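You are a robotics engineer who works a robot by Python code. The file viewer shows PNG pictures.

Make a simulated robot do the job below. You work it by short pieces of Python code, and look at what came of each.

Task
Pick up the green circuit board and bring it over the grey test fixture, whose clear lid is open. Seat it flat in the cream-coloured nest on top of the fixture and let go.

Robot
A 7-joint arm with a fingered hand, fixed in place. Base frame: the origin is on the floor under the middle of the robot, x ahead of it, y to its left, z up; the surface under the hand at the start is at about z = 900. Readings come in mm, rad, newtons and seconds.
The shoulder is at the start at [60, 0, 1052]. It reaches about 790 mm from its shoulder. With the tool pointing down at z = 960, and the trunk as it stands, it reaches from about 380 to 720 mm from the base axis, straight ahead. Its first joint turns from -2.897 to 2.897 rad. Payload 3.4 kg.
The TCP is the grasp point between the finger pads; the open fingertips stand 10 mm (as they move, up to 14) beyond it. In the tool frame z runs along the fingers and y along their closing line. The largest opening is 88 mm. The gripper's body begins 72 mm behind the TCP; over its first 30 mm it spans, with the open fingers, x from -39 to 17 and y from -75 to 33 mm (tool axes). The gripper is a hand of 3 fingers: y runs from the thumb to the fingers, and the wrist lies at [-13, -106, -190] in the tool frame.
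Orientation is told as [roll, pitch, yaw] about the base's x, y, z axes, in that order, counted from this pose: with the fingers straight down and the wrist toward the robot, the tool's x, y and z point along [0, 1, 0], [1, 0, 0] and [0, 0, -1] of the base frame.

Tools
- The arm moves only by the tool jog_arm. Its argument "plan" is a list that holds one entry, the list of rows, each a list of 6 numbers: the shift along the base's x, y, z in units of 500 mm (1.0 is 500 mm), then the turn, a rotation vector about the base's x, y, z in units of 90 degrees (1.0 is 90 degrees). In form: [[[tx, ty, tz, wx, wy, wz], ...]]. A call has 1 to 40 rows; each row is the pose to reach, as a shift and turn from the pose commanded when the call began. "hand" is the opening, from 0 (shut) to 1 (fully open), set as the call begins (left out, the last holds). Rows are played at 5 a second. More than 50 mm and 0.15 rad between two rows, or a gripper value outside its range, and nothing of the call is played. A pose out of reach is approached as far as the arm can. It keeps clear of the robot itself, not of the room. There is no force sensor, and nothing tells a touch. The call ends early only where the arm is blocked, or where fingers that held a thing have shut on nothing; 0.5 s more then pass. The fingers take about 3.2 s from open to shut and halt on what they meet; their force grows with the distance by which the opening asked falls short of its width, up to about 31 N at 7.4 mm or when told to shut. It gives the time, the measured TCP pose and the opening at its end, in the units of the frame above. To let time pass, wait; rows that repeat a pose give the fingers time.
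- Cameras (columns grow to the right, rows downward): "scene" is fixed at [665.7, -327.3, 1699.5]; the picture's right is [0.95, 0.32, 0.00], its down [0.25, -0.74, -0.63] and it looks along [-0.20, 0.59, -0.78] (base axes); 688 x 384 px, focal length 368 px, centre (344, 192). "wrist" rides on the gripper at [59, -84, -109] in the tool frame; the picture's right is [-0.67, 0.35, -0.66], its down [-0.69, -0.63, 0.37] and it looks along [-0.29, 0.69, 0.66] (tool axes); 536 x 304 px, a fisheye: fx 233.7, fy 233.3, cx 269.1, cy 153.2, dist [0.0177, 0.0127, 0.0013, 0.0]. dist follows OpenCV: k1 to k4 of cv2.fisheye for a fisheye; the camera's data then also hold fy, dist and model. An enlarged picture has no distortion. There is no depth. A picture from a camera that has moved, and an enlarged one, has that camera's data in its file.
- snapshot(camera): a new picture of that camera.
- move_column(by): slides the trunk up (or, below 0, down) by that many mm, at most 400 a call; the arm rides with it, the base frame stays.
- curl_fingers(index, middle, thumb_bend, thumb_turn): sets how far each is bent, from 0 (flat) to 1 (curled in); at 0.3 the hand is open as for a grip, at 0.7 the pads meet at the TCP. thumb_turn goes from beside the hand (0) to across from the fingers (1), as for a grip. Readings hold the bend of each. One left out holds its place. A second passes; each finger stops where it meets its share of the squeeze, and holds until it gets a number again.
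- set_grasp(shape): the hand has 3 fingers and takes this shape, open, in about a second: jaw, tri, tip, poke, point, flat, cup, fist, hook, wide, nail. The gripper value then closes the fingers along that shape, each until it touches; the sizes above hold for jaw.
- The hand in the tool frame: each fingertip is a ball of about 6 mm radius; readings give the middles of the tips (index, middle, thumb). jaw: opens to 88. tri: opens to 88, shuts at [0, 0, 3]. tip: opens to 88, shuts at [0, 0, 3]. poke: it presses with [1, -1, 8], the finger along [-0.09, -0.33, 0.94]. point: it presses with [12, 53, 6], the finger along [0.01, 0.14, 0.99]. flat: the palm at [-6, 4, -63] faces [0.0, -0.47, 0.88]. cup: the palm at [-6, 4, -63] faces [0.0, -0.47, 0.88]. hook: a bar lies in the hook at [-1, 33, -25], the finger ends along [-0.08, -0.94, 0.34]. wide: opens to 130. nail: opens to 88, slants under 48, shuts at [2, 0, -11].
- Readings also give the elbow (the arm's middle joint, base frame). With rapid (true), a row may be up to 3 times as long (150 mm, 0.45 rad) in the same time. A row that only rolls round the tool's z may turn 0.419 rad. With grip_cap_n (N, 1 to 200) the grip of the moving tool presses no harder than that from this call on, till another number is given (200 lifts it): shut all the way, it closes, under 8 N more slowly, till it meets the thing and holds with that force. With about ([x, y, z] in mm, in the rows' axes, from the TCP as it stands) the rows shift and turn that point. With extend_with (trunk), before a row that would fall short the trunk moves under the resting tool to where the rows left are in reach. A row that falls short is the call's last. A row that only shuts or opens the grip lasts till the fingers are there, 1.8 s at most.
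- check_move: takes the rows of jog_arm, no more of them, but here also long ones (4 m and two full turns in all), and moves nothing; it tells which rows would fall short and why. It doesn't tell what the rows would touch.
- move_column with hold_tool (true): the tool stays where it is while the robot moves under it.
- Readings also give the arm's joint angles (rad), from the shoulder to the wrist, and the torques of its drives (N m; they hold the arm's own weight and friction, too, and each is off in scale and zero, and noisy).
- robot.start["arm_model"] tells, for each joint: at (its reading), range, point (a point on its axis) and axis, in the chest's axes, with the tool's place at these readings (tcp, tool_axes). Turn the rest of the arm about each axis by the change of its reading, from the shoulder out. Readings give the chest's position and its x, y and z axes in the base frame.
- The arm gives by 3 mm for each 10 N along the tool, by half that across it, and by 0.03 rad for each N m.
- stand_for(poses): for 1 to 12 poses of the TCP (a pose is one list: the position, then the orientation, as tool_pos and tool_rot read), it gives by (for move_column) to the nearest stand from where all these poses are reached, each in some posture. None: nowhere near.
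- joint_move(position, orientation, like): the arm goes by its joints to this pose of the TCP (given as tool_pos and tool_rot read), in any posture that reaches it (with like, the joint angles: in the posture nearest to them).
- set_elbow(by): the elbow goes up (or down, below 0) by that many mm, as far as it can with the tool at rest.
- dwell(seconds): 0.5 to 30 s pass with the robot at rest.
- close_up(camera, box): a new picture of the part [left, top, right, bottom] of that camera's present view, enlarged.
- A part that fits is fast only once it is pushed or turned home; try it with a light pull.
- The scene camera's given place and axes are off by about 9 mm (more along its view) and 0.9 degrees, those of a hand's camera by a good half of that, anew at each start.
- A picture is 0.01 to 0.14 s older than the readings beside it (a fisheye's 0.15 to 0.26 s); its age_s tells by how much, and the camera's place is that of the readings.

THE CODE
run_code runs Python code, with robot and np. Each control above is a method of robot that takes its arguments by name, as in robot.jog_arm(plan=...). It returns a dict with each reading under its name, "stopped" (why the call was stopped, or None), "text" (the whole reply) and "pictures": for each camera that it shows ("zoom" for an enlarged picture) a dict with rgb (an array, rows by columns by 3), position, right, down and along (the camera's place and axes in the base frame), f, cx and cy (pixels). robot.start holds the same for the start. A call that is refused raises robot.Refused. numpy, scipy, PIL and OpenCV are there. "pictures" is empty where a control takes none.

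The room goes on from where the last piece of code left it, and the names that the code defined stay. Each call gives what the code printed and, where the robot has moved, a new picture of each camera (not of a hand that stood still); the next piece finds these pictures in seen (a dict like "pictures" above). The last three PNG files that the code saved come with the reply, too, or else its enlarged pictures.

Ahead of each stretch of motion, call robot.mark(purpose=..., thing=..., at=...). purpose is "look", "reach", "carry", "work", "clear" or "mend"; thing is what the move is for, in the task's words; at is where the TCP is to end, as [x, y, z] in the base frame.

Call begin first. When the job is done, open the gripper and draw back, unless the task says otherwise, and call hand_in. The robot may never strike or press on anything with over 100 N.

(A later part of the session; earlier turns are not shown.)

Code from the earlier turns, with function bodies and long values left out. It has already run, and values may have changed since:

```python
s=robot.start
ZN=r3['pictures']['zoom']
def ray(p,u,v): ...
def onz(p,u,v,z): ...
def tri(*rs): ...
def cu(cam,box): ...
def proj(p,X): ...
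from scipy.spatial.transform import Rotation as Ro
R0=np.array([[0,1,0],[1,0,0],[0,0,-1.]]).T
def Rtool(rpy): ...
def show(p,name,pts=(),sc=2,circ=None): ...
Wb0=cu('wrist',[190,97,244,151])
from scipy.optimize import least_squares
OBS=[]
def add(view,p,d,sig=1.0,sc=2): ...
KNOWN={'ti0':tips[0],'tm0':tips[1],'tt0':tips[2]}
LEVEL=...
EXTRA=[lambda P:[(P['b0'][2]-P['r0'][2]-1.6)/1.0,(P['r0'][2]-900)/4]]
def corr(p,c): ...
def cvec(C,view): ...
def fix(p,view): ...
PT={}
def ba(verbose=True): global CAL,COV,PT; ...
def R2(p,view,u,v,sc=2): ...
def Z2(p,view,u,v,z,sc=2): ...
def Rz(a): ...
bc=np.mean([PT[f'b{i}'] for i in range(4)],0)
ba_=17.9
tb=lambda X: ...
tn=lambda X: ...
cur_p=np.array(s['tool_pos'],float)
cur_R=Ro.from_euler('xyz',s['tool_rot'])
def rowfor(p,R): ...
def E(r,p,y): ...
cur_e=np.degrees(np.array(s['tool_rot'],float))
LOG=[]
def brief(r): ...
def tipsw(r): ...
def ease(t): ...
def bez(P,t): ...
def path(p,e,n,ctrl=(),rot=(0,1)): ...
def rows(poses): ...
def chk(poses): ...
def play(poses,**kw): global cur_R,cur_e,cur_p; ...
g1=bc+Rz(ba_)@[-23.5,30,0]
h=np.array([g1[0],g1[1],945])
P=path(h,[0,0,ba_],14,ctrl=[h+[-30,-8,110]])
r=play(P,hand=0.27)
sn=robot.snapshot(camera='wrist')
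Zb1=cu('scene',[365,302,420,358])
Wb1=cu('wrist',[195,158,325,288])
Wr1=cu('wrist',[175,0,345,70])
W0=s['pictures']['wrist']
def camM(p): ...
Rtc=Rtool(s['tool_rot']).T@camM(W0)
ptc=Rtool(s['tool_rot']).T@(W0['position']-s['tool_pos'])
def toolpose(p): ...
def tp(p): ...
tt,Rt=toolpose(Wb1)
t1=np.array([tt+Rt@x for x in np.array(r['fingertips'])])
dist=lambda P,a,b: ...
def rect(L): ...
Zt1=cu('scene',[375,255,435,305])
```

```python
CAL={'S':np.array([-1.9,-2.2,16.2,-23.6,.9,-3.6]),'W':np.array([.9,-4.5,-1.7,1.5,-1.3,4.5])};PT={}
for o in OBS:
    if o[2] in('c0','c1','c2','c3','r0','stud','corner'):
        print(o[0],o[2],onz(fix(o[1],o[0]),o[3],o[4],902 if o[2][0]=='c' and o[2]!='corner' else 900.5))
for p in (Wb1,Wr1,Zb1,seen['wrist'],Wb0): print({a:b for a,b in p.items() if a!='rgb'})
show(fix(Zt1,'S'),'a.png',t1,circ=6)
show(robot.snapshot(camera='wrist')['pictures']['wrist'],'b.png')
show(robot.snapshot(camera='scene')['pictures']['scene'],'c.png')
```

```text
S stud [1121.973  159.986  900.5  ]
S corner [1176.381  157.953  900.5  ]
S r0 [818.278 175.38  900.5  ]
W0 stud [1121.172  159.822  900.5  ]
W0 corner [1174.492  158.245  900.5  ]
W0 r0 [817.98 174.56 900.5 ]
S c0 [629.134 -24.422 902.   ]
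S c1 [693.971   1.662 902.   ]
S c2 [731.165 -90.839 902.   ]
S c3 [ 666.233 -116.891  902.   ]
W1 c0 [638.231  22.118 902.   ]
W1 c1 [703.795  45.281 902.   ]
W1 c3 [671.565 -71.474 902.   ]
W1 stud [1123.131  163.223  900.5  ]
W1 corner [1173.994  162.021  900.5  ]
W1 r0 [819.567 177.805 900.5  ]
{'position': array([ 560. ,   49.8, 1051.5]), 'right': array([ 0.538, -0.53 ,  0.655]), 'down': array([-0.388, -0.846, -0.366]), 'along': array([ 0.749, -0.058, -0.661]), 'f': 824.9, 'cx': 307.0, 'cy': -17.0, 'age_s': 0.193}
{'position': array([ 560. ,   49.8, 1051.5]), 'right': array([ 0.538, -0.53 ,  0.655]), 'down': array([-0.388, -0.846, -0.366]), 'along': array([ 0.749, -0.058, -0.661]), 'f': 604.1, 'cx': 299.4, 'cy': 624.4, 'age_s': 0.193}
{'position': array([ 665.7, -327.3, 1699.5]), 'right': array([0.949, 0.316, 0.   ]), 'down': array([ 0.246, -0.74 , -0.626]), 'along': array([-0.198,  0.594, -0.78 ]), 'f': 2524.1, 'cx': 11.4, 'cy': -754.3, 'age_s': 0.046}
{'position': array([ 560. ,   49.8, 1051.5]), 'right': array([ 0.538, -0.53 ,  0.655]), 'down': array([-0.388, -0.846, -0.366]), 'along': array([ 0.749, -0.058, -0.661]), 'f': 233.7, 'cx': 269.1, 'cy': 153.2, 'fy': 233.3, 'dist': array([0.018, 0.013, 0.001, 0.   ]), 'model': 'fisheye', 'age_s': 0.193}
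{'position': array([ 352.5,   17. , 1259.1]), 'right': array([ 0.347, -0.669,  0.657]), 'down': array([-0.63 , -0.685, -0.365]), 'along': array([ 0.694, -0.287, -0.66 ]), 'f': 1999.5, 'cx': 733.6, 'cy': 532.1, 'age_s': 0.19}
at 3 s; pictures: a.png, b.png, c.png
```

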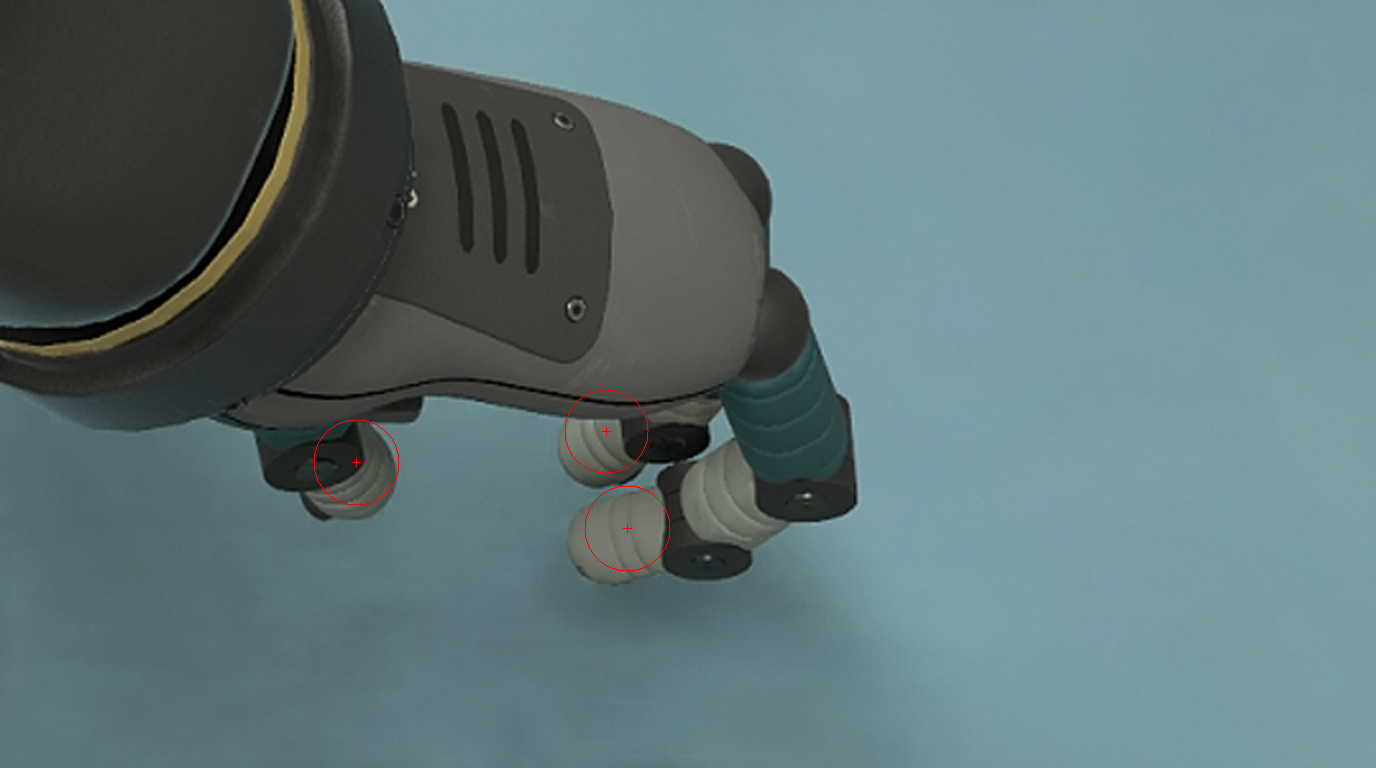

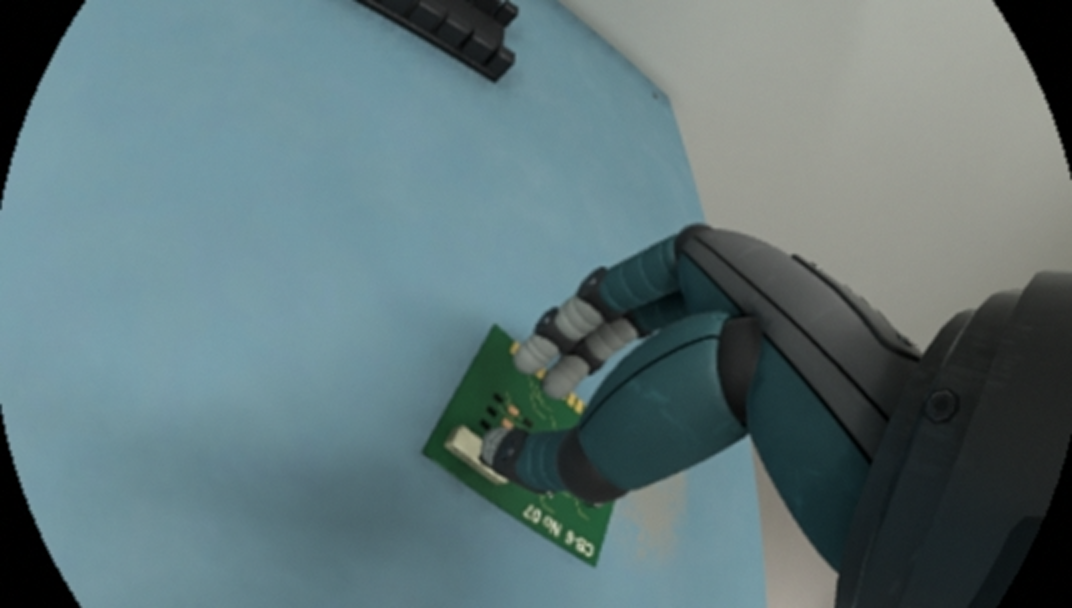

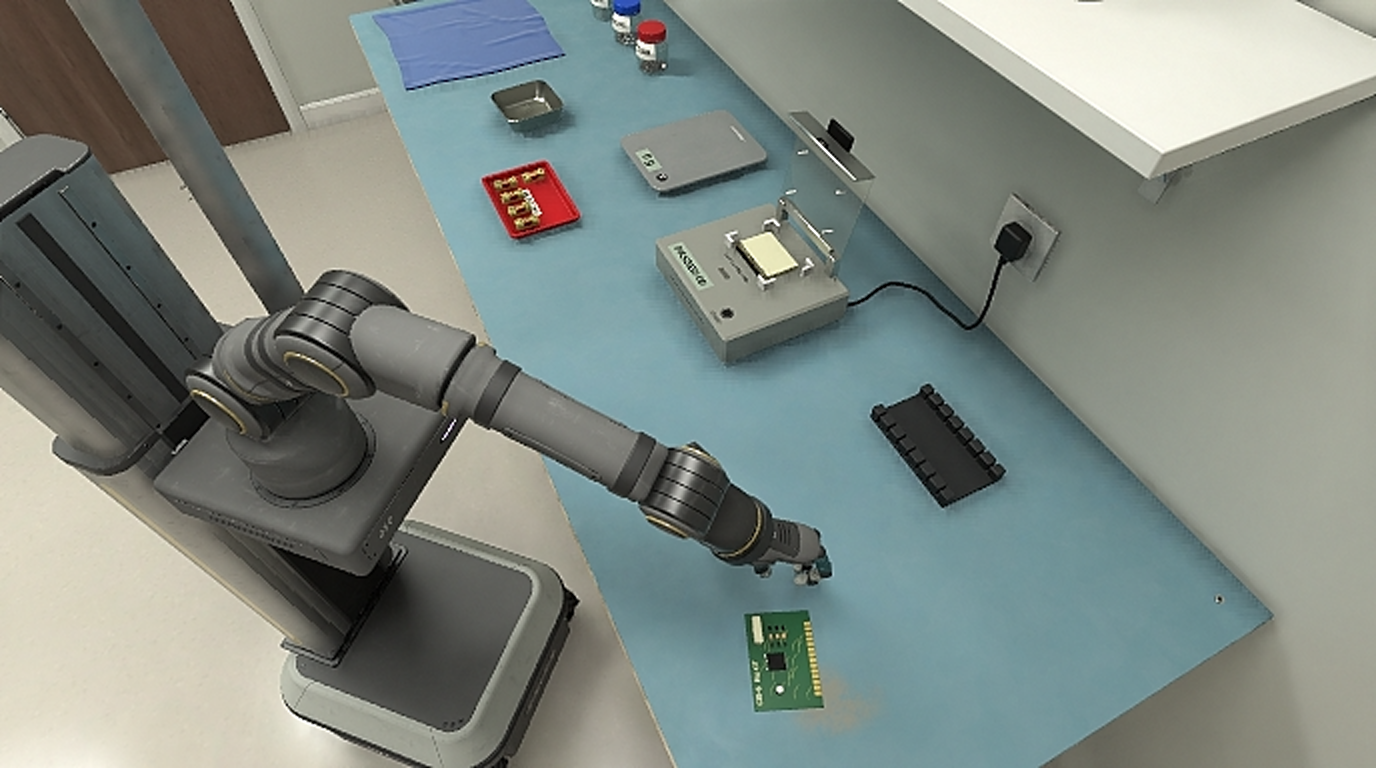

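```python
OBS[:]=[o for o in OBS if o[0]!='W1' and o[2] not in('c0','c1','c2','c3','ti1','tm1')]
r=robot.dwell(seconds=0.6);brief(r)
```

```text
{'stopped': None, 'time': 4.0, 'tool_pos': [658.9, 18.1, 942.2], 'tool_rot': [0.0, -0.002, 0.312], 'gripper_width': 22.6, 'bend': [0.59, 0.59, 0.59, 1.0], 'fingertips': [[5.3, 16.8, 3.5], [-9.1, 18.6, 3.1], [0.1, -18.5, 2.9]], 'joint angles': [0.133, 0.747, 0.129, 1.218, 0.251, 0.586, -0.546], 'joint torques': [-0.29, -8.86, 0.61, -4.31, 0.17, -0.31, 0.15], 'chest position': [-0.1, 0.6, 1050.9]}
at 4 s; pictures: scene, wrist
```

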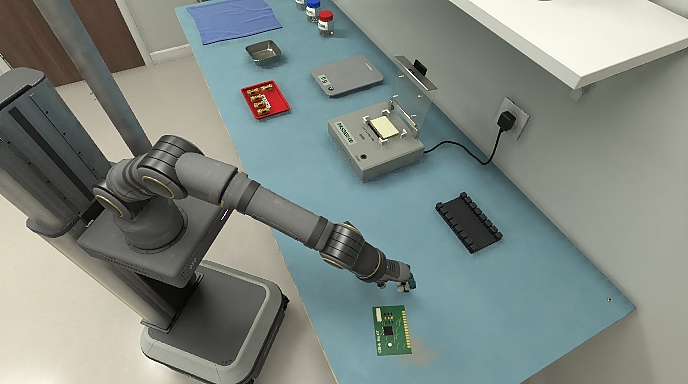

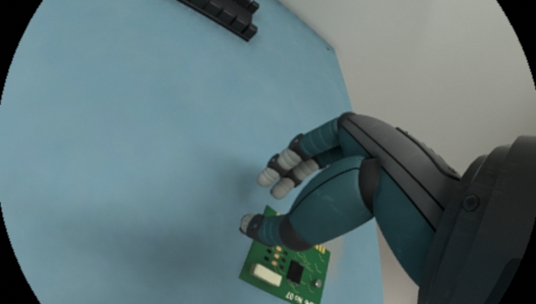

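```python
Zb1=cu('scene',[365,302,420,358]);show(Zb1,'a.png')
Wb1=cu('wrist',[215,160,345,304]);show(Wb1,'b.png')
Wr1=cu('wrist',[175,0,345,70]);show(Wr1,'c.png')
print(tp(Wb1),tp(W0))
```

```text
(array([657.834,  20.445, 944.182]), array([ 0.077, -0.128, 17.926])) (array([ 436.5,  -41.6, 1151.6]), array([-0.057, -0.115, -0.057]))
at 4 s; pictures: a.png, b.png, c.png
```

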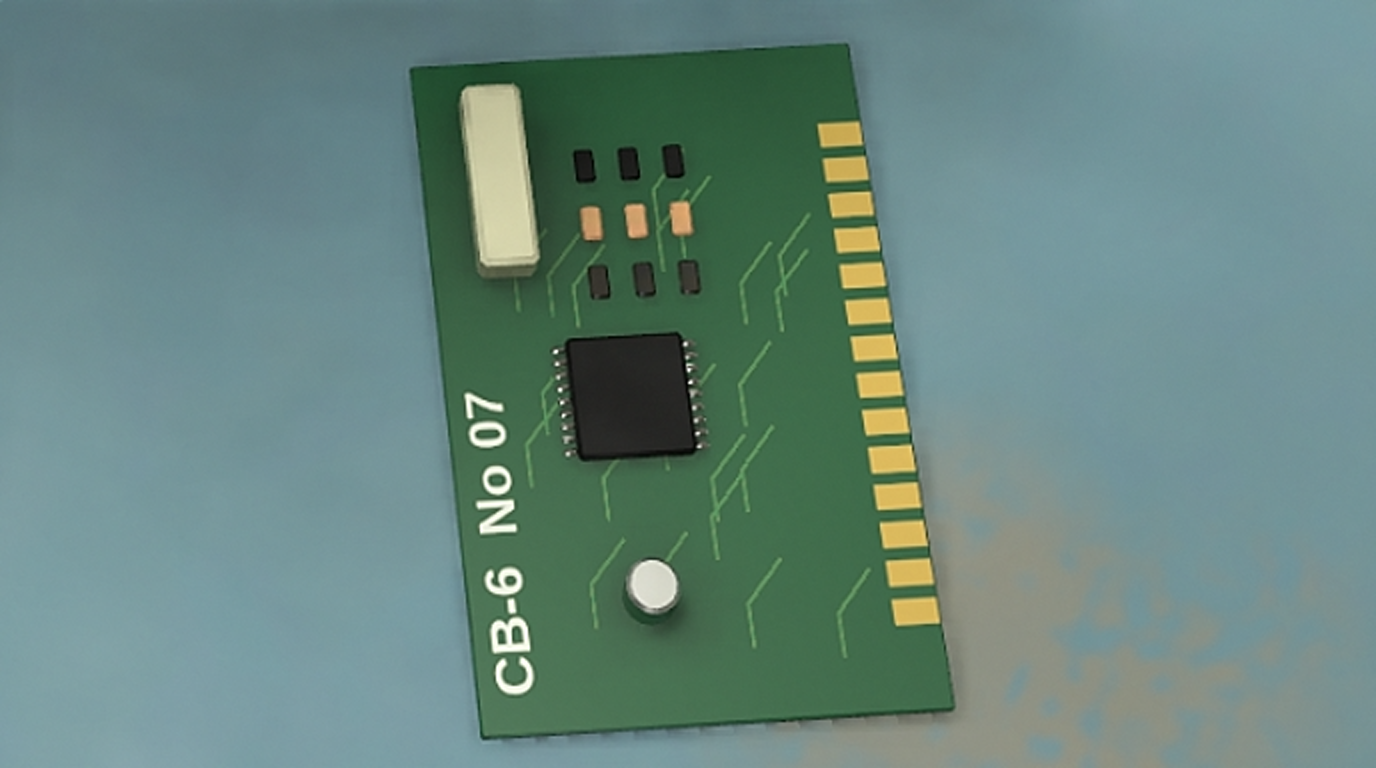

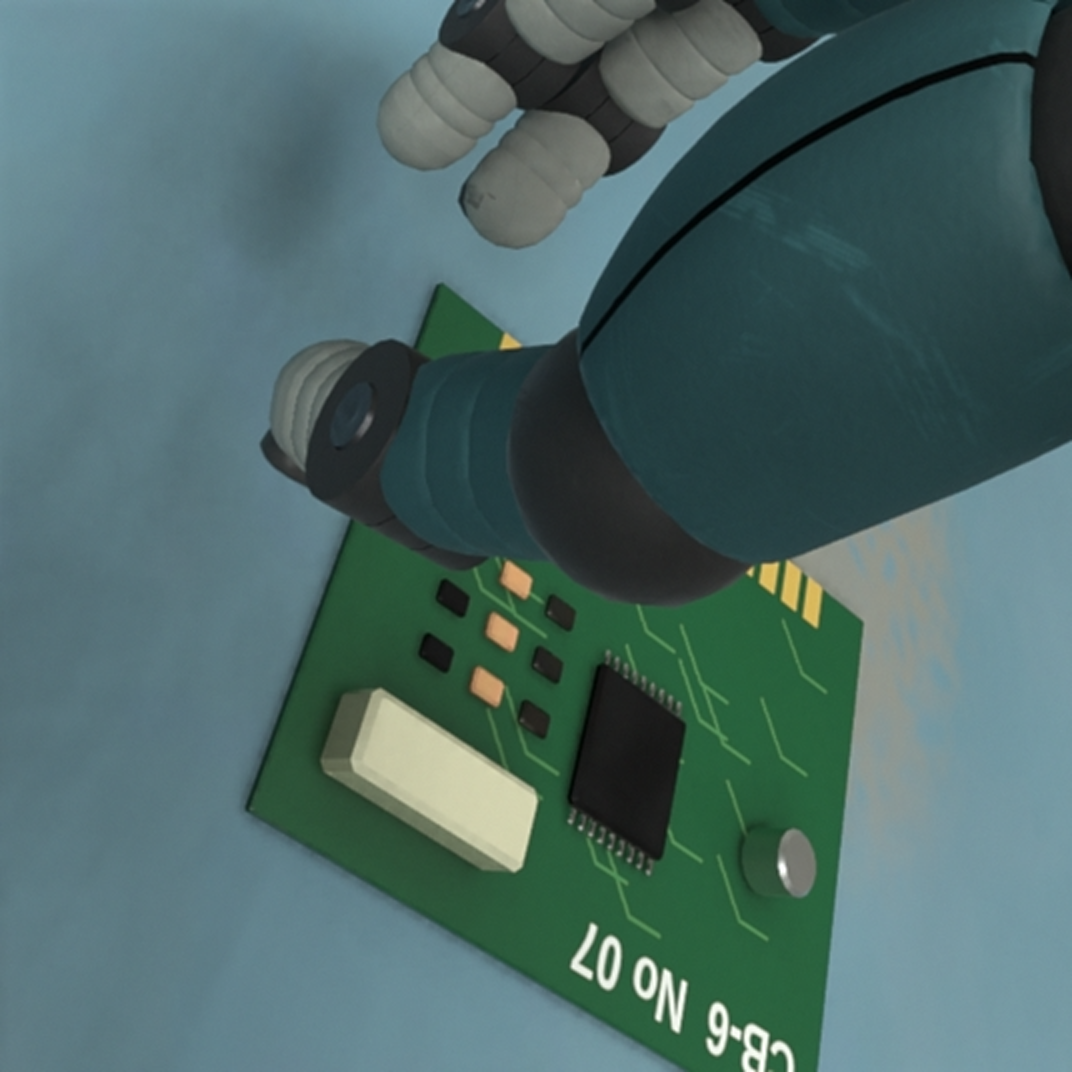

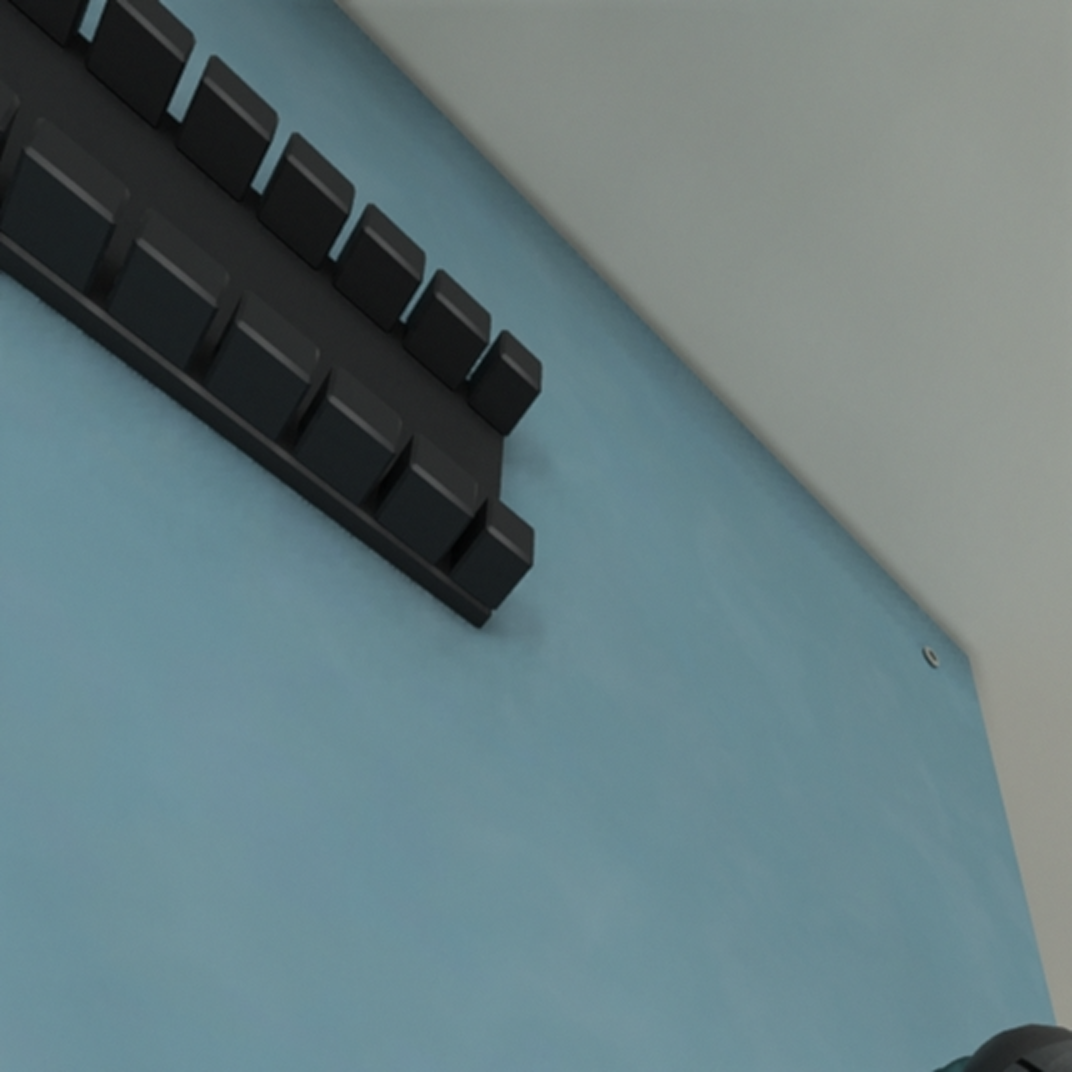

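```python
Zt1=cu('scene',[375,255,435,305]);show(Zt1,'a.png')
```

```text
at 4 s; pictures: a.png
```

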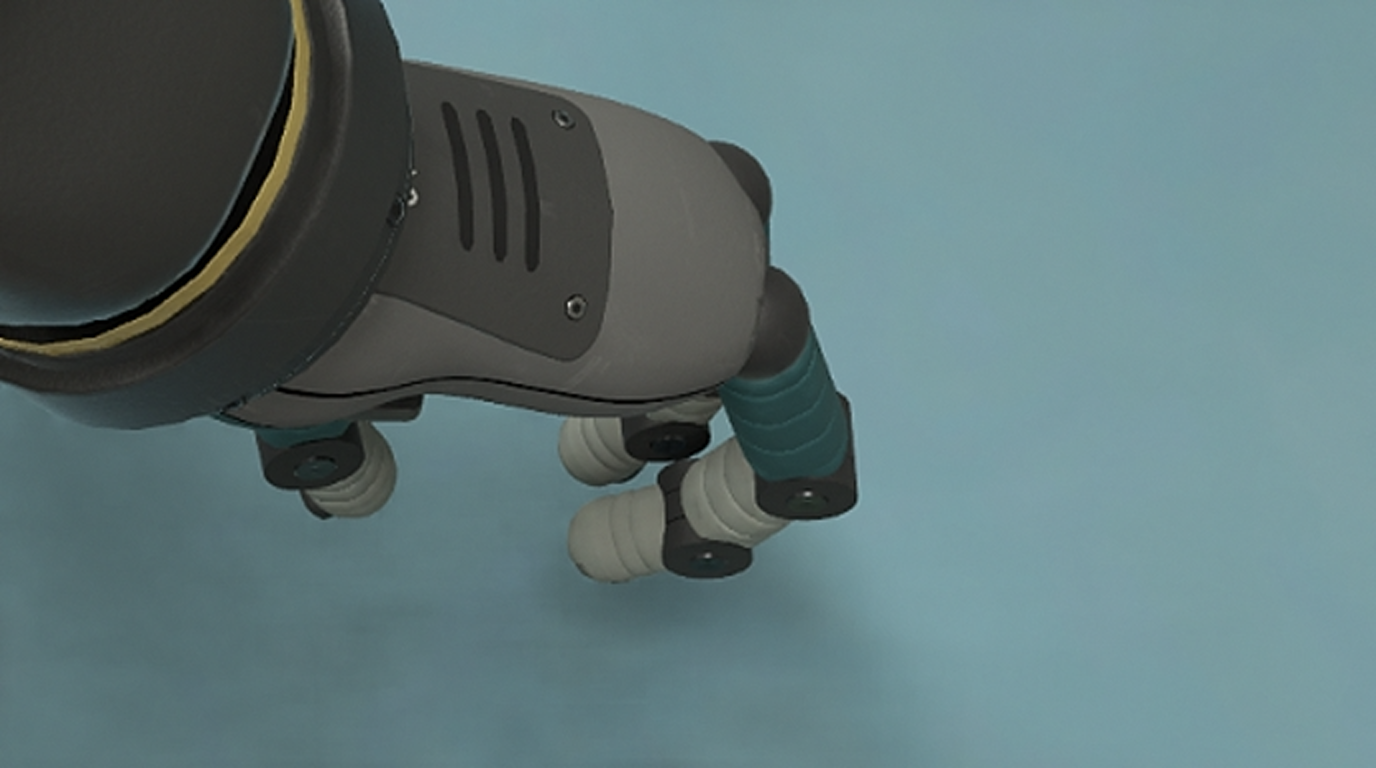

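```python
ptc=np.array([59.,-84,-109])
VIEW={}  # name -> (tcp, Rtool, reading pos, fingertips)
def addview(n,p,r):
    t,Rt=toolpose(p);VIEW[n]=(t,Rt,np.array(r['tool_pos']),np.array(r['fingertips']));print(n,'cam-derived',t,'read',r['tool_pos'],'cmd',cur_p)
addview('W0',W0,s);addview('W1',Wb1,r)
def fixc(C,p,v):
    if v=='S': return corr(p,C['S'])
    q=corr(p,C['W'])
    if v in VIEW and v in C:
        t=VIEW[v][0];D=Ro.from_rotvec(C[v][3:]*1e-3).as_matrix()
        q['position']=t+C[v][:3]+D@(q['position']-t)
        for k in('right','down','along'): q[k]=D@q[k]
    return q
def fix(p,v): return fixc(CAL,p,v)
def vtips(C,v):
    t,Rt,_,ft=VIEW[v];D=Ro.from_rotvec(C[v][3:]*1e-3).as_matrix()
    return t+C[v][:3]+ft@(D@Rt).T
OBS[:]=[(('W0',)+o[1:] if o[0]=='W' else o) for o in OBS]
def ba(verbose=True):
    global CAL,PT
    views=['S','W']+sorted(VIEW)
    kn={a+v[1:] for v in VIEW for a in('ti','tm','tt')}
    names=sorted({o[2] for o in OBS}-kn)
    x0=[CAL.get(v,np.zeros(6)) for v in views]
    for n in names:
        if n in PT: x0.append(PT[n]);continue
        os_=[o for o in OBS if o[2]==n]
        if len({o[0] for o in os_})>1: x0.append(tri(*[ray(fix(o[1],o[0]),o[3],o[4]) for o in os_])[0])
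        else: x0.append(onz(fix(os_[0][1],os_[0][0]),os_[0][3],os_[0][4],940))
    x0=np.concatenate(x0)
    def unp(x):
        C={v:x[6*i:6*i+6] for i,v in enumerate(views)}
        P=dict(zip(names,x[6*len(views):].reshape(-1,3)))
        for v in VIEW:
            for a,X in zip(('ti','tm','tt'),vtips(C,v)): P[a+v[1:]]=X
        return C,P
    def f(x):
        C,P=unp(x);r=[];cache={}
        for v,p,n,u,w,sg in OBS:
            k=(v,id(p))
            if k not in cache: cache[k]=fixc(C,p,v)
            r+=list((proj(cache[k],P[n])-[u,w])/sg)
        for v in views:
            sp,sr={'S':(7,10),'W':(3.5,6)}.get(v,(1.,1.5))
            r+=list(C[v][:3]/sp)+list(C[v][3:]/sr)
            if v in VIEW: r+=list((VIEW[v][0]+C[v][:3]-VIEW[v][2])/1.2)
        for L,sg in LEVEL:
            z=np.array([P[n][2] for n in L]);r+=list((z-z.mean())/sg)
        for e in EXTRA: r+=list(e(P))
        return np.array(r)
    sol=least_squares(f,x0,loss='soft_l1',f_scale=2,max_nfev=25)
    CAL,PT=unp(sol.x)
    sd=np.sqrt(np.diag(np.linalg.pinv(sol.jac.T@sol.jac)));SC,SP=unp(sd)
    print('cost',sol.cost,len(sol.fun),len(x0))
    for v in views: print(v,CAL[v].round(1),SC[v].round(1))
    for o,e in zip(OBS,sol.fun[:2*len(OBS)].reshape(-1,2)):
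        if np.abs(e).max()>2: print('  res',o[0],o[2],e.round(1))
    if verbose:
        for n in names: print(n,PT[n].round(1),SP[n].round(1))
add('W1',Wb1,{'ti1':(427,121),'tm1':(516,198),'tt1':(333,402)},2)
add('S',Zt1,{'ti1':(599,444),'tm1':(609,540),'tt1':(354,474)},1.5)
add('S',Zb1,{'c0':(410,68),'c1':(848,43),'c2':(955,708),'c3':(481,737),'cap1':(653,585)},.7)
add('W1',Wb1,{'c0':(251,808),'c1':(443,283),'c2':(863,622),'cap1':(796,862)},.8)
add('W1',Wr1,{'stud':(931,657),'corner':(969,657),'r0':(481,630),'r3':(541,364)},1)
ba()
cc=rect(['c0','c1','c2','c3']);print(cc,rect(['n0','n1','n2','n3']))
ca=21.9
tb=lambda X:Rz(-ca)@(X-cc)
for a,b in [((460,86),(345,777)),((519,83),(381,684)),((540,262),(542,793)),((480,266),(520,876))]:
    X,e=tri(R2(Zb1,'S',*a),R2(Wb1,'W1',*b));print('conn top',tb(X),e)
box=[cc+Rz(ca)@[u,v,z] for u in(-28,-19) for v in(16,44) for z in(0,7)]
show(fix(Wb1,'W1'),'a.png',box+list(vtips(CAL,'W1')))
```

```text
W0 cam-derived [ 436.659  -42.193 1150.327] read [436.5, -41.6, 1151.6] cmd [656.575  18.631 945.   ]
W1 cam-derived [658.167  19.932 942.908] read [658.9, 18.1, 942.2] cmd [656.575  18.631 945.   ]
cost 70.19429356763831 212 117
S [ -2.1  -0.1  15.4 -20.9   1.2  -4. ] [2.7 2.5 2.4 3.1 3.7 2.9]
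W [ 0.2 -4.1 -3.1  0.7  1.   2.3] [0.4 0.6 0.7 2.8 2.1 2.9]
W0 [-0.1  0.6  0.8  1.2 -0.9  0.7] [0.7 0.7 0.7 1.5 1.3 1.3]
W1 [-0.5 -1.3 -0.  -0.7 -0.1 -1.7] [0.7 0.8 0.7 1.4 1.3 1.4]
  res W0 tt0 [ 1.1 -2.4]
  res S n2 [2.4 1.3]
  res S n3 [3.4 1.2]
  res W0 n2 [-6.9  2.1]
  res W0 n3 [-5.8  2.1]
  res W1 tm1 [ 0.4 -2. ]
  res W1 tt1 [0.7 2.7]
  res S tm1 [4.1 0.4]
b0 [639.5  34.2 901.9] [0.8 0.8 0.8]
b1 [706.   55.6 901.9] [1.  0.9 0.8]
b2 [736.9 -39.3 902. ] [1.  0.9 0.8]
b3 [670.6 -60.8 902. ] [0.9 0.8 0.8]
c0 [629.2 -24.2 902. ] [0.8 0.8 0.8]
c1 [694.1   1.8 902. ] [0.9 0.8 0.8]
c2 [731.2 -90.9 902. ] [1.  0.9 0.8]
c3 [ 666.4 -116.8  901.8] [0.9 0.9 0.8]
cap [690.4 -35.6 909.2] [0.9 0.8 0.9]
cap1 [684.7 -90.3 909.3] [0.9 0.9 0.9]
corner [1176.7  158.9  900.5] [2.9 2.3 1.2]
f0 [507.6 302.5 959.4] [1.3 1.7 1.5]
f1 [642.5 437.  959.4] [1.8 2.2 1.5]
f2 [509.3 300.9 907. ] [1.3 1.9 1.9]
g0 [707.4  40.8 902. ] [1.  0.9 0.8]
g13 [729.5 -27.3 902. ] [1.  0.9 0.8]
n0 [473.4 488.7 958.4] [2.2 5.  4.1]
n1 [508.3 524.4 958.4] [2.2 5.3 4.1]
n2 [566.6 466.2 958.4] [2.1 4.9 4.1]
n3 [532.3 431.3 958.4] [2.1 4.7 4.1]
pin [ 590.2  469.3 1023.6] [1.8 2.4 1.6]
r0 [818.3 175.6 900.6] [1.5 1.4 1.1]
r1 [712.6 281.5 900.7] [1.5 1.5 1.2]
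r2 [775.8 344.1 921.2] [1.8 1.8 1.2]
r3 [880.6 238.6 921.2] [1.8 1.6 1.2]
s0 [ 807.2  527.2 1100. ] [2.5 2.8 1.6]
s1 [ 865.5  468.8 1100. ] [2.4 2.6 1.7]
s2 [ 865.4  467.6 1018.5] [2.5 2.8 1.9]
s3 [ 806.5  526.9 1018.4] [2.6 3.  1.9]
start [496.2 342.9 960.7] [1.4 1.9 1.5]
stud [1121.8  160.2  901.2] [2.6 2.1 1.5]
69.9 21.8
99.9 -68.2
69.8 -158.2
99.9 111.9
49.9 45.7
82.4 -44.9
49.0 -134.5
82.2 135.7
[680.224 -57.539 901.942] [520.162 477.643 958.413]
conn top [-28.587  44.04    6.626] [0.5, 0.5]
conn top [-18.878  43.826   7.403] [0.0, 0.0]
conn top [-19.03   15.948   7.316] [0.1, 0.1]
conn top [-28.234  15.98    6.989] [0.1, 0.1]
at 4 s; pictures: a.png
```

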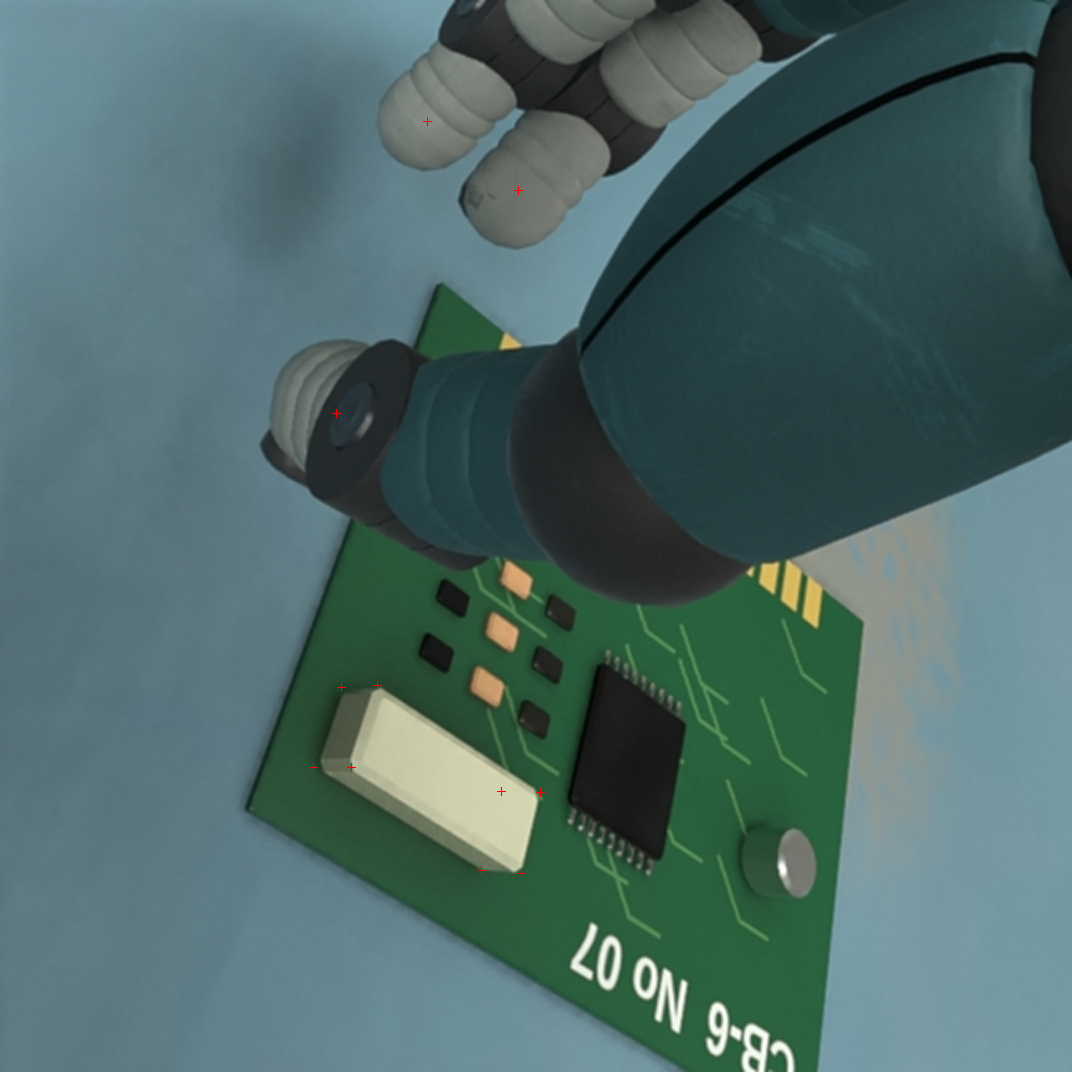

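```python
ca=21.85
g1=cc+Rz(ca)@[-23.5,30,0]
off=np.array([1.1,0,-2.1])
tg=np.array([g1[0],g1[1],911.4])-off
robot.mark(purpose='reach',thing='green circuit board',at=[float(g1[0]),float(g1[1]),911.4])
P=path(tg,[0,0,ca],9,ctrl=[tg+[0,0,32],tg+[0,0,22]])
r=play(P)
print(g1,tipsw(r))
```

```text
{'stopped': None, 'time': 6.2, 'tool_pos': [648.5, -38.9, 913.3], 'tool_rot': [-0.003, -0.003, 0.381], 'gripper_width': 22.6, 'bend': [0.59, 0.59, 0.59, 1.0], 'fingertips': [[5.3, 16.8, 3.5], [-9.1, 18.6, 3.1], [0.1, -18.5, 2.9]], 'joint angles': [0.33, 0.803, 0.241, 1.241, 0.312, 0.581, -0.806], 'joint torques': [0.16, -8.79, 1.44, -4.37, 0.22, -0.32, 0.1], 'chest position': [-0.1, 0.5, 1050.9]}
cmd [646.147 -38.441 913.5  ] [ 0.    0.   21.85]
[647.247 -38.441 901.942] [[662.138 -27.739 909.835]
 [669.162 -40.436 910.283]
 [631.301 -45.691 910.344]]
at 6 s; pictures: scene, wrist
```

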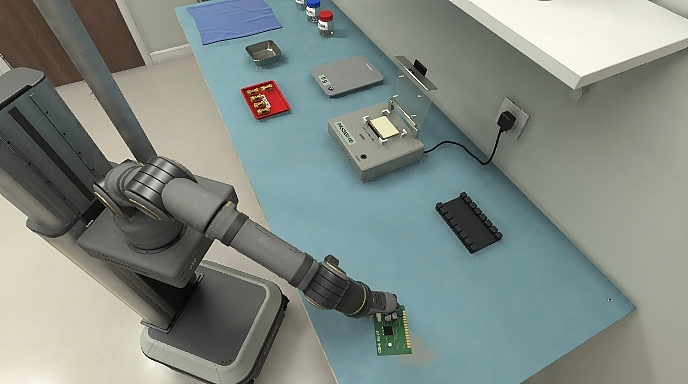

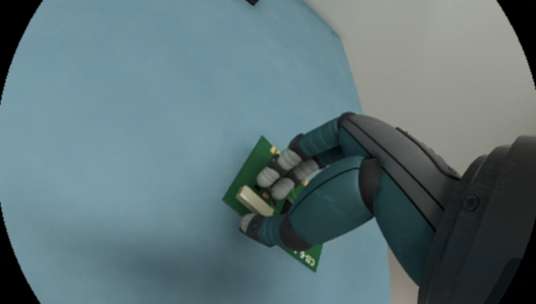

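```python
Wb2=cu('wrist',[195,130,325,260]);addview('W2',Wb2,r);CAL['W2']=np.zeros(6)
show(fix(Wb2,'W2'),'a.png',box+list(vtips(CAL,'W2'))+[PT[f'c{i}'] for i in range(4)])
Zb2=cu('scene',[355,295,420,358]);show(fix(Zb2,'S'),'b.png',box+list(vtips(CAL,'W2'))+[PT[f'c{i}'] for i in range(4)])
```

```text
W2 cam-derived [649.498 -37.296 912.26 ] read [648.5, -38.9, 913.3] cmd [646.147 -38.441 913.5  ]
at 6 s; pictures: a.png, b.png
```

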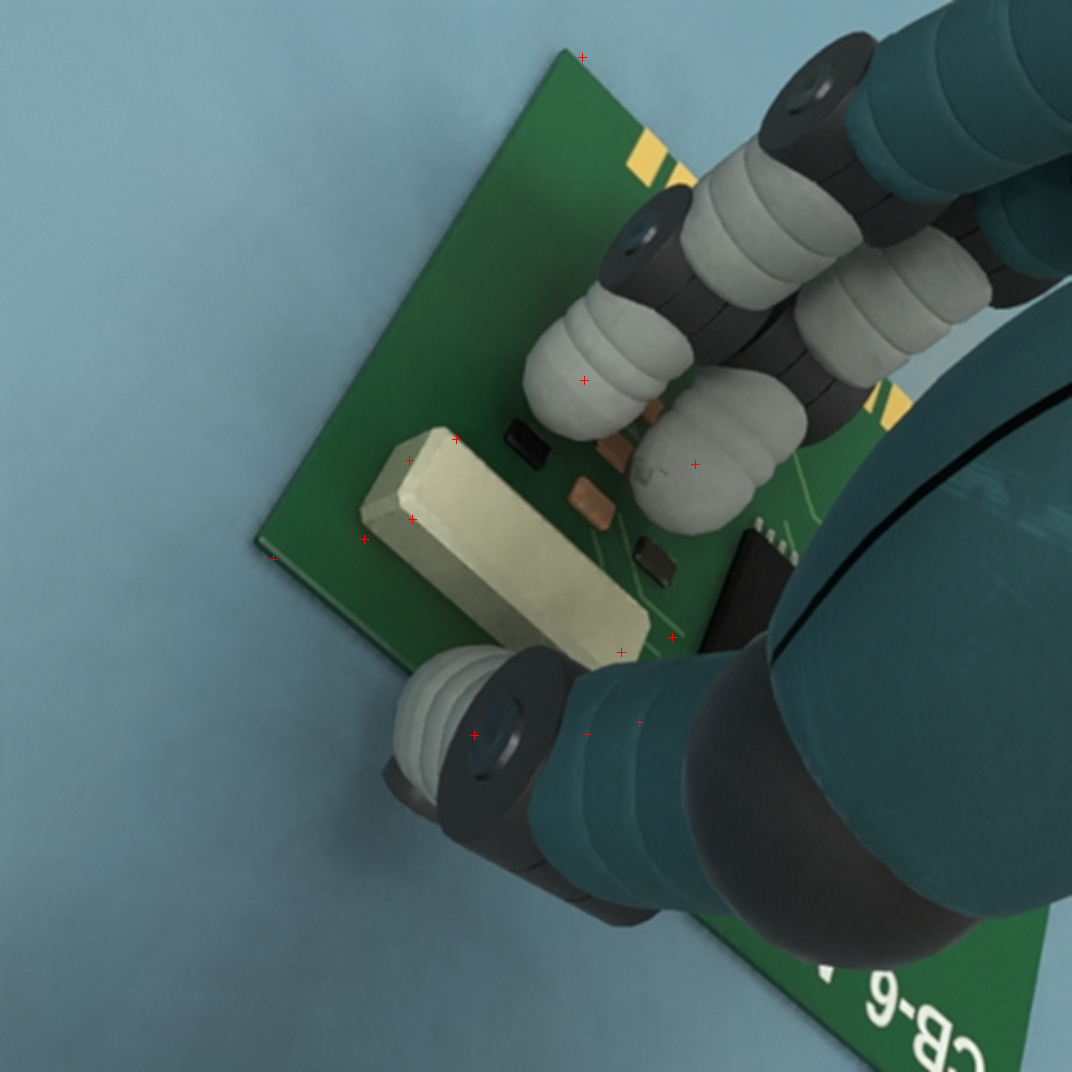

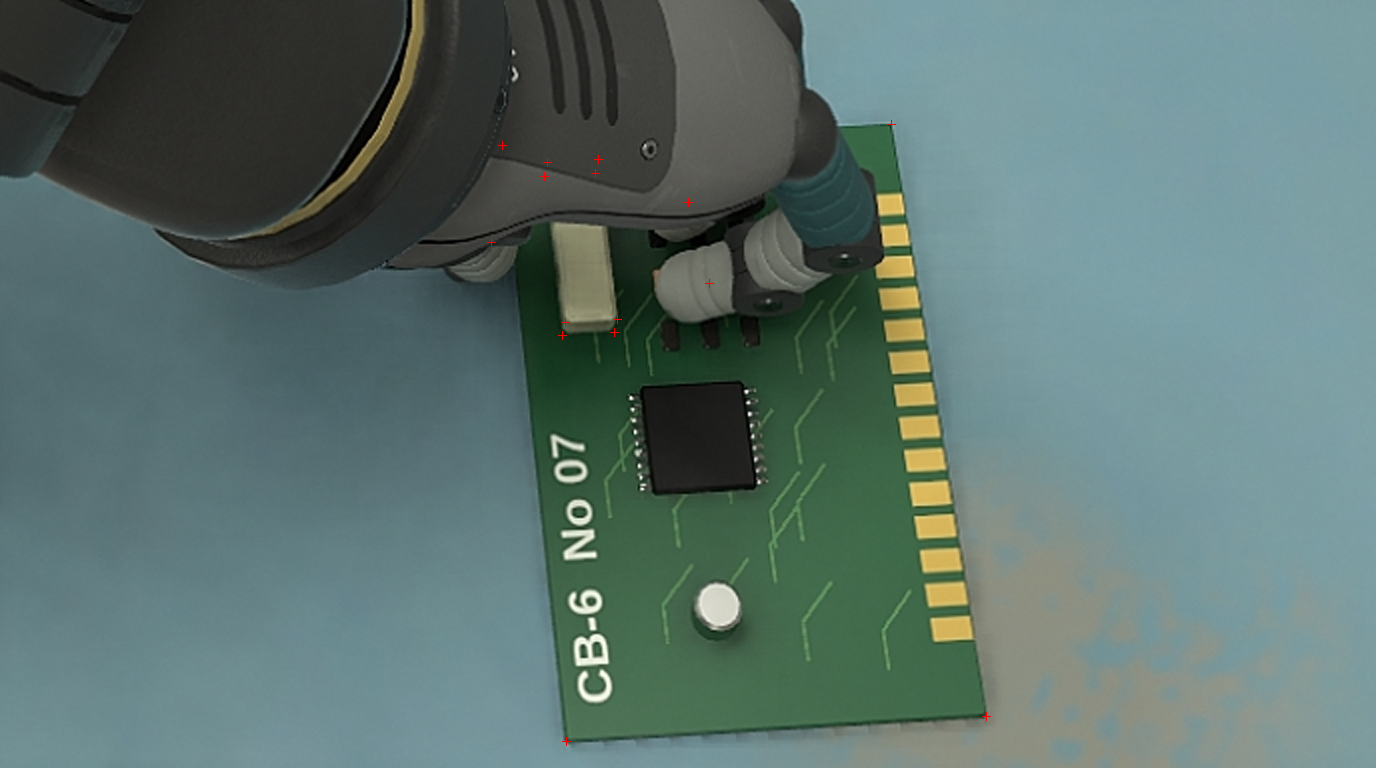

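```python
Wb2b=cu('wrist',[280,225,340,285]);show(Wb2b,'a.png')
from scipy.ndimage import map_coordinates
def edge(p,a,b,sc=2,w=6,chan=None,n=30):
    # refine a straight edge between a and b (given in 2x pixels); returns edge points in picture pixels
    a=(np.array(a,float)+.5)/sc-.5;b=(np.array(b,float)+.5)/sc-.5
    im=p['rgb'].astype(float)@np.array(chan if chan is not None else [0,0,1.])
    d=(b-a)/np.linalg.norm(b-a);nn=np.array([-d[1],d[0]]);ts=np.arange(-w,w+.01,.25);out=[]
    for t in np.linspace(0,1,n):
        c=a+t*(b-a);pr=np.mean([map_coordinates(im,[c[1]+k*d[1]+ts*nn[1],c[0]+k*d[0]+ts*nn[0]],order=1,mode='nearest') for k in(-1,0,1)],0)
        g=np.abs(np.gradient(pr));g=np.where(g>.5*g.max(),g,0);out.append(c+nn*(ts@g)/g.sum())
    return np.array(out)
def plane(p,pts):
    D=np.array([ray(p,*q)[1] for q in pts]);return np.linalg.svd(D)[2][-1]
n1=plane(Wb2,edge(Wb2,(1047,915),(1022,1065)));n2=plane(Wb2,np.vstack([edge(Wb2,(275,560),(400,668)),edge(Wb2,(700,922),(865,1063))]))
d=np.cross(n1,n2);d*=np.sign(d@Wb2['along']);print((proj(Wb2b,Wb2['position']+d*100)+.5)*2-.5)
```

```text
[604.088 818.611]
at 6 s; pictures: a.png
```

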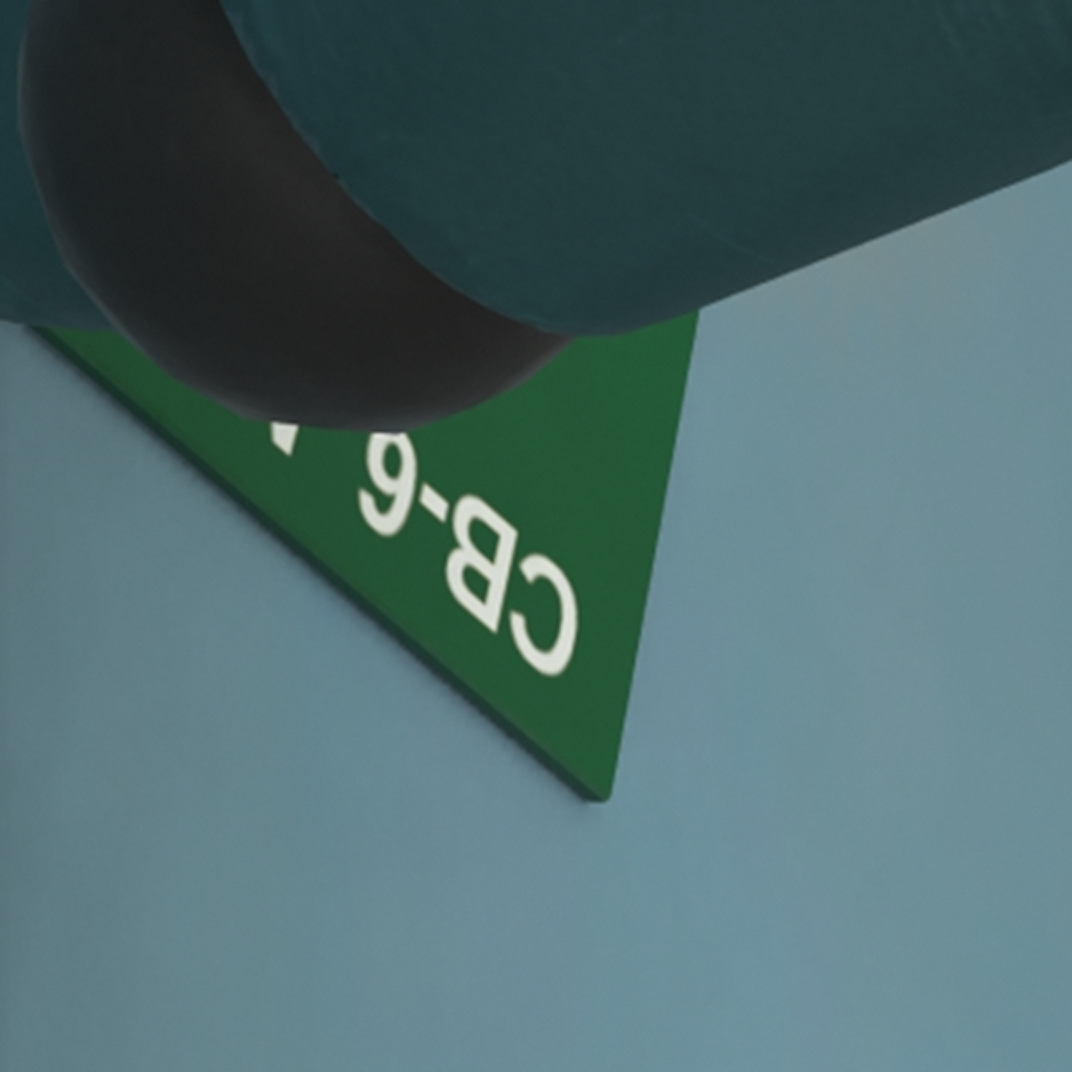

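```python
add('W2',Wb2,{'c0':(260,539),'c1':(567,47)},.8)
add('W2',Wb2b,{'c3':(610,802)},1.5)
add('S',Zb2,{'tm2':(694,284),'tt2':(480,244)},2)
for n in('n0','n1','n2','n3'): PT[n]=Z2(ZN,'S',*{'n0':(384,319),'n1':(608,241),'n2':(826,499),'n3':(596,583)}[n],969)
ba(False)
cc=rect(['c0','c1','c2','c3']);print(cc,rect(['n0','n1','n2','n3']))
print([tb(x) for x in vtips(CAL,'W2')],VIEW['W2'][0]+CAL['W2'][:3])
```

```text
cost 33.43659797466403 231 123
S [ -0.8  -1.6  12.4 -22.1  -0.4  -7.2] [2.6 2.4 2.2 2.9 3.5 2.7]
W [ 0.6 -3.3 -2.6  4.7 -1.7  3.1] [0.4 0.5 0.6 2.5 2.  2.7]
W0 [0.1 0.4 0.6 0.7 0.2 0.6] [0.6 0.7 0.7 1.3 1.2 1.2]
W1 [ 0.2 -0.6 -0.8 -0.2 -0.5 -0.6] [0.5 0.6 0.6 1.3 1.3 1.2]
W2 [-0.4 -1.   1.   0.2 -0.2 -0. ] [0.5 0.6 0.6 1.4 1.5 1.3]
  res W0 tt0 [ 0.8 -2.2]
  res W1 tt1 [0.5 2.8]
  res S tm1 [2.8 0.2]
  res S tt1 [-2.2 -0.3]
70.1 22.0
100.3 -67.9
70.2 -157.9
100.4 112.0
49.2 45.7
79.3 -44.7
49.1 -134.7
79.0 135.4
[681.793 -56.925 900.351] [520.329 467.892 968.338]
[array([-6.568, 34.666,  9.405]), array([-4.823, 20.261,  9.843]), array([-41.889,  29.598,   9.914])] [649.121 -38.312 913.219]
at 6 s; pictures: none, as the robot has not moved
```

```python
r=play(path(cur_p+[0,0,-3.3],[0,0,22],2))
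r=play([(cur_p,cur_e)]*2,hand=0,grip_cap_n=14)
```

```text
{'stopped': None, 'time': 6.7, 'tool_pos': [647.1, -38.7, 912.6], 'tool_rot': [-0.003, -0.003, 0.379], 'gripper_width': 22.5, 'bend': [0.59, 0.59, 0.59, 1.0], 'fingertips': [[5.3, 16.8, 3.5], [-9.1, 18.6, 3.1], [0.1, -18.5, 2.9]], 'joint angles': [0.333, 0.803, 0.244, 1.248, 0.314, 0.572, -0.812], 'joint torques': [0.32, -7.13, 1.0, -2.84, 0.08, 0.01, 0.03], 'chest position': [-0.4, 0.5, 1051.0]}
cmd [646.147 -38.441 910.2  ] [ 0.  0. 22.]
{'stopped': None, 'time': 8.1, 'tool_pos': [647.6, -38.5, 912.3], 'tool_rot': [0.0, 0.0, 0.387], 'gripper_width': 4.5, 'bend': [0.69, 0.68, 0.67, 1.0], 'fingertips': [[5.2, 7.5, 2.6], [-9.4, 8.4, 2.7], [0.0, -8.8, 1.9]], 'joint angles': [0.333, 0.81, 0.244, 1.237, 0.312, 0.583, -0.815], 'joint torques': [0.38, -6.95, 0.58, -1.88, -0.07, 0.31, 0.03], 'chest position': [-0.4, 0.5, 1050.9]}
cmd [646.147 -38.441 910.2  ] [ 0.  0. 22.]
at 8 s; pictures: scene, wrist
```

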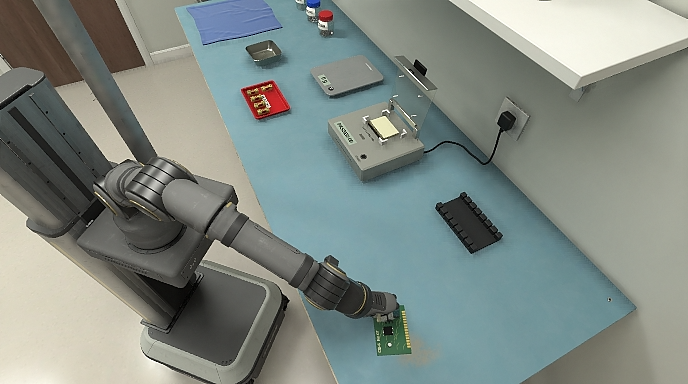

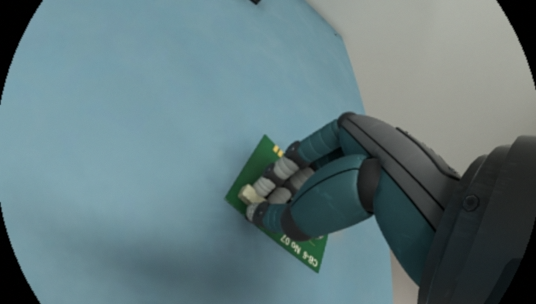

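```python
Wb3=cu('wrist',[195,130,325,260]);show(Wb3,'a.png')
Zb3=cu('scene',[355,295,420,358]);show(fix(Zb3,'S'),'b.png',[PT[f'c{i}'] for i in range(4)])
```

```text
at 8 s; pictures: a.png, b.png
```

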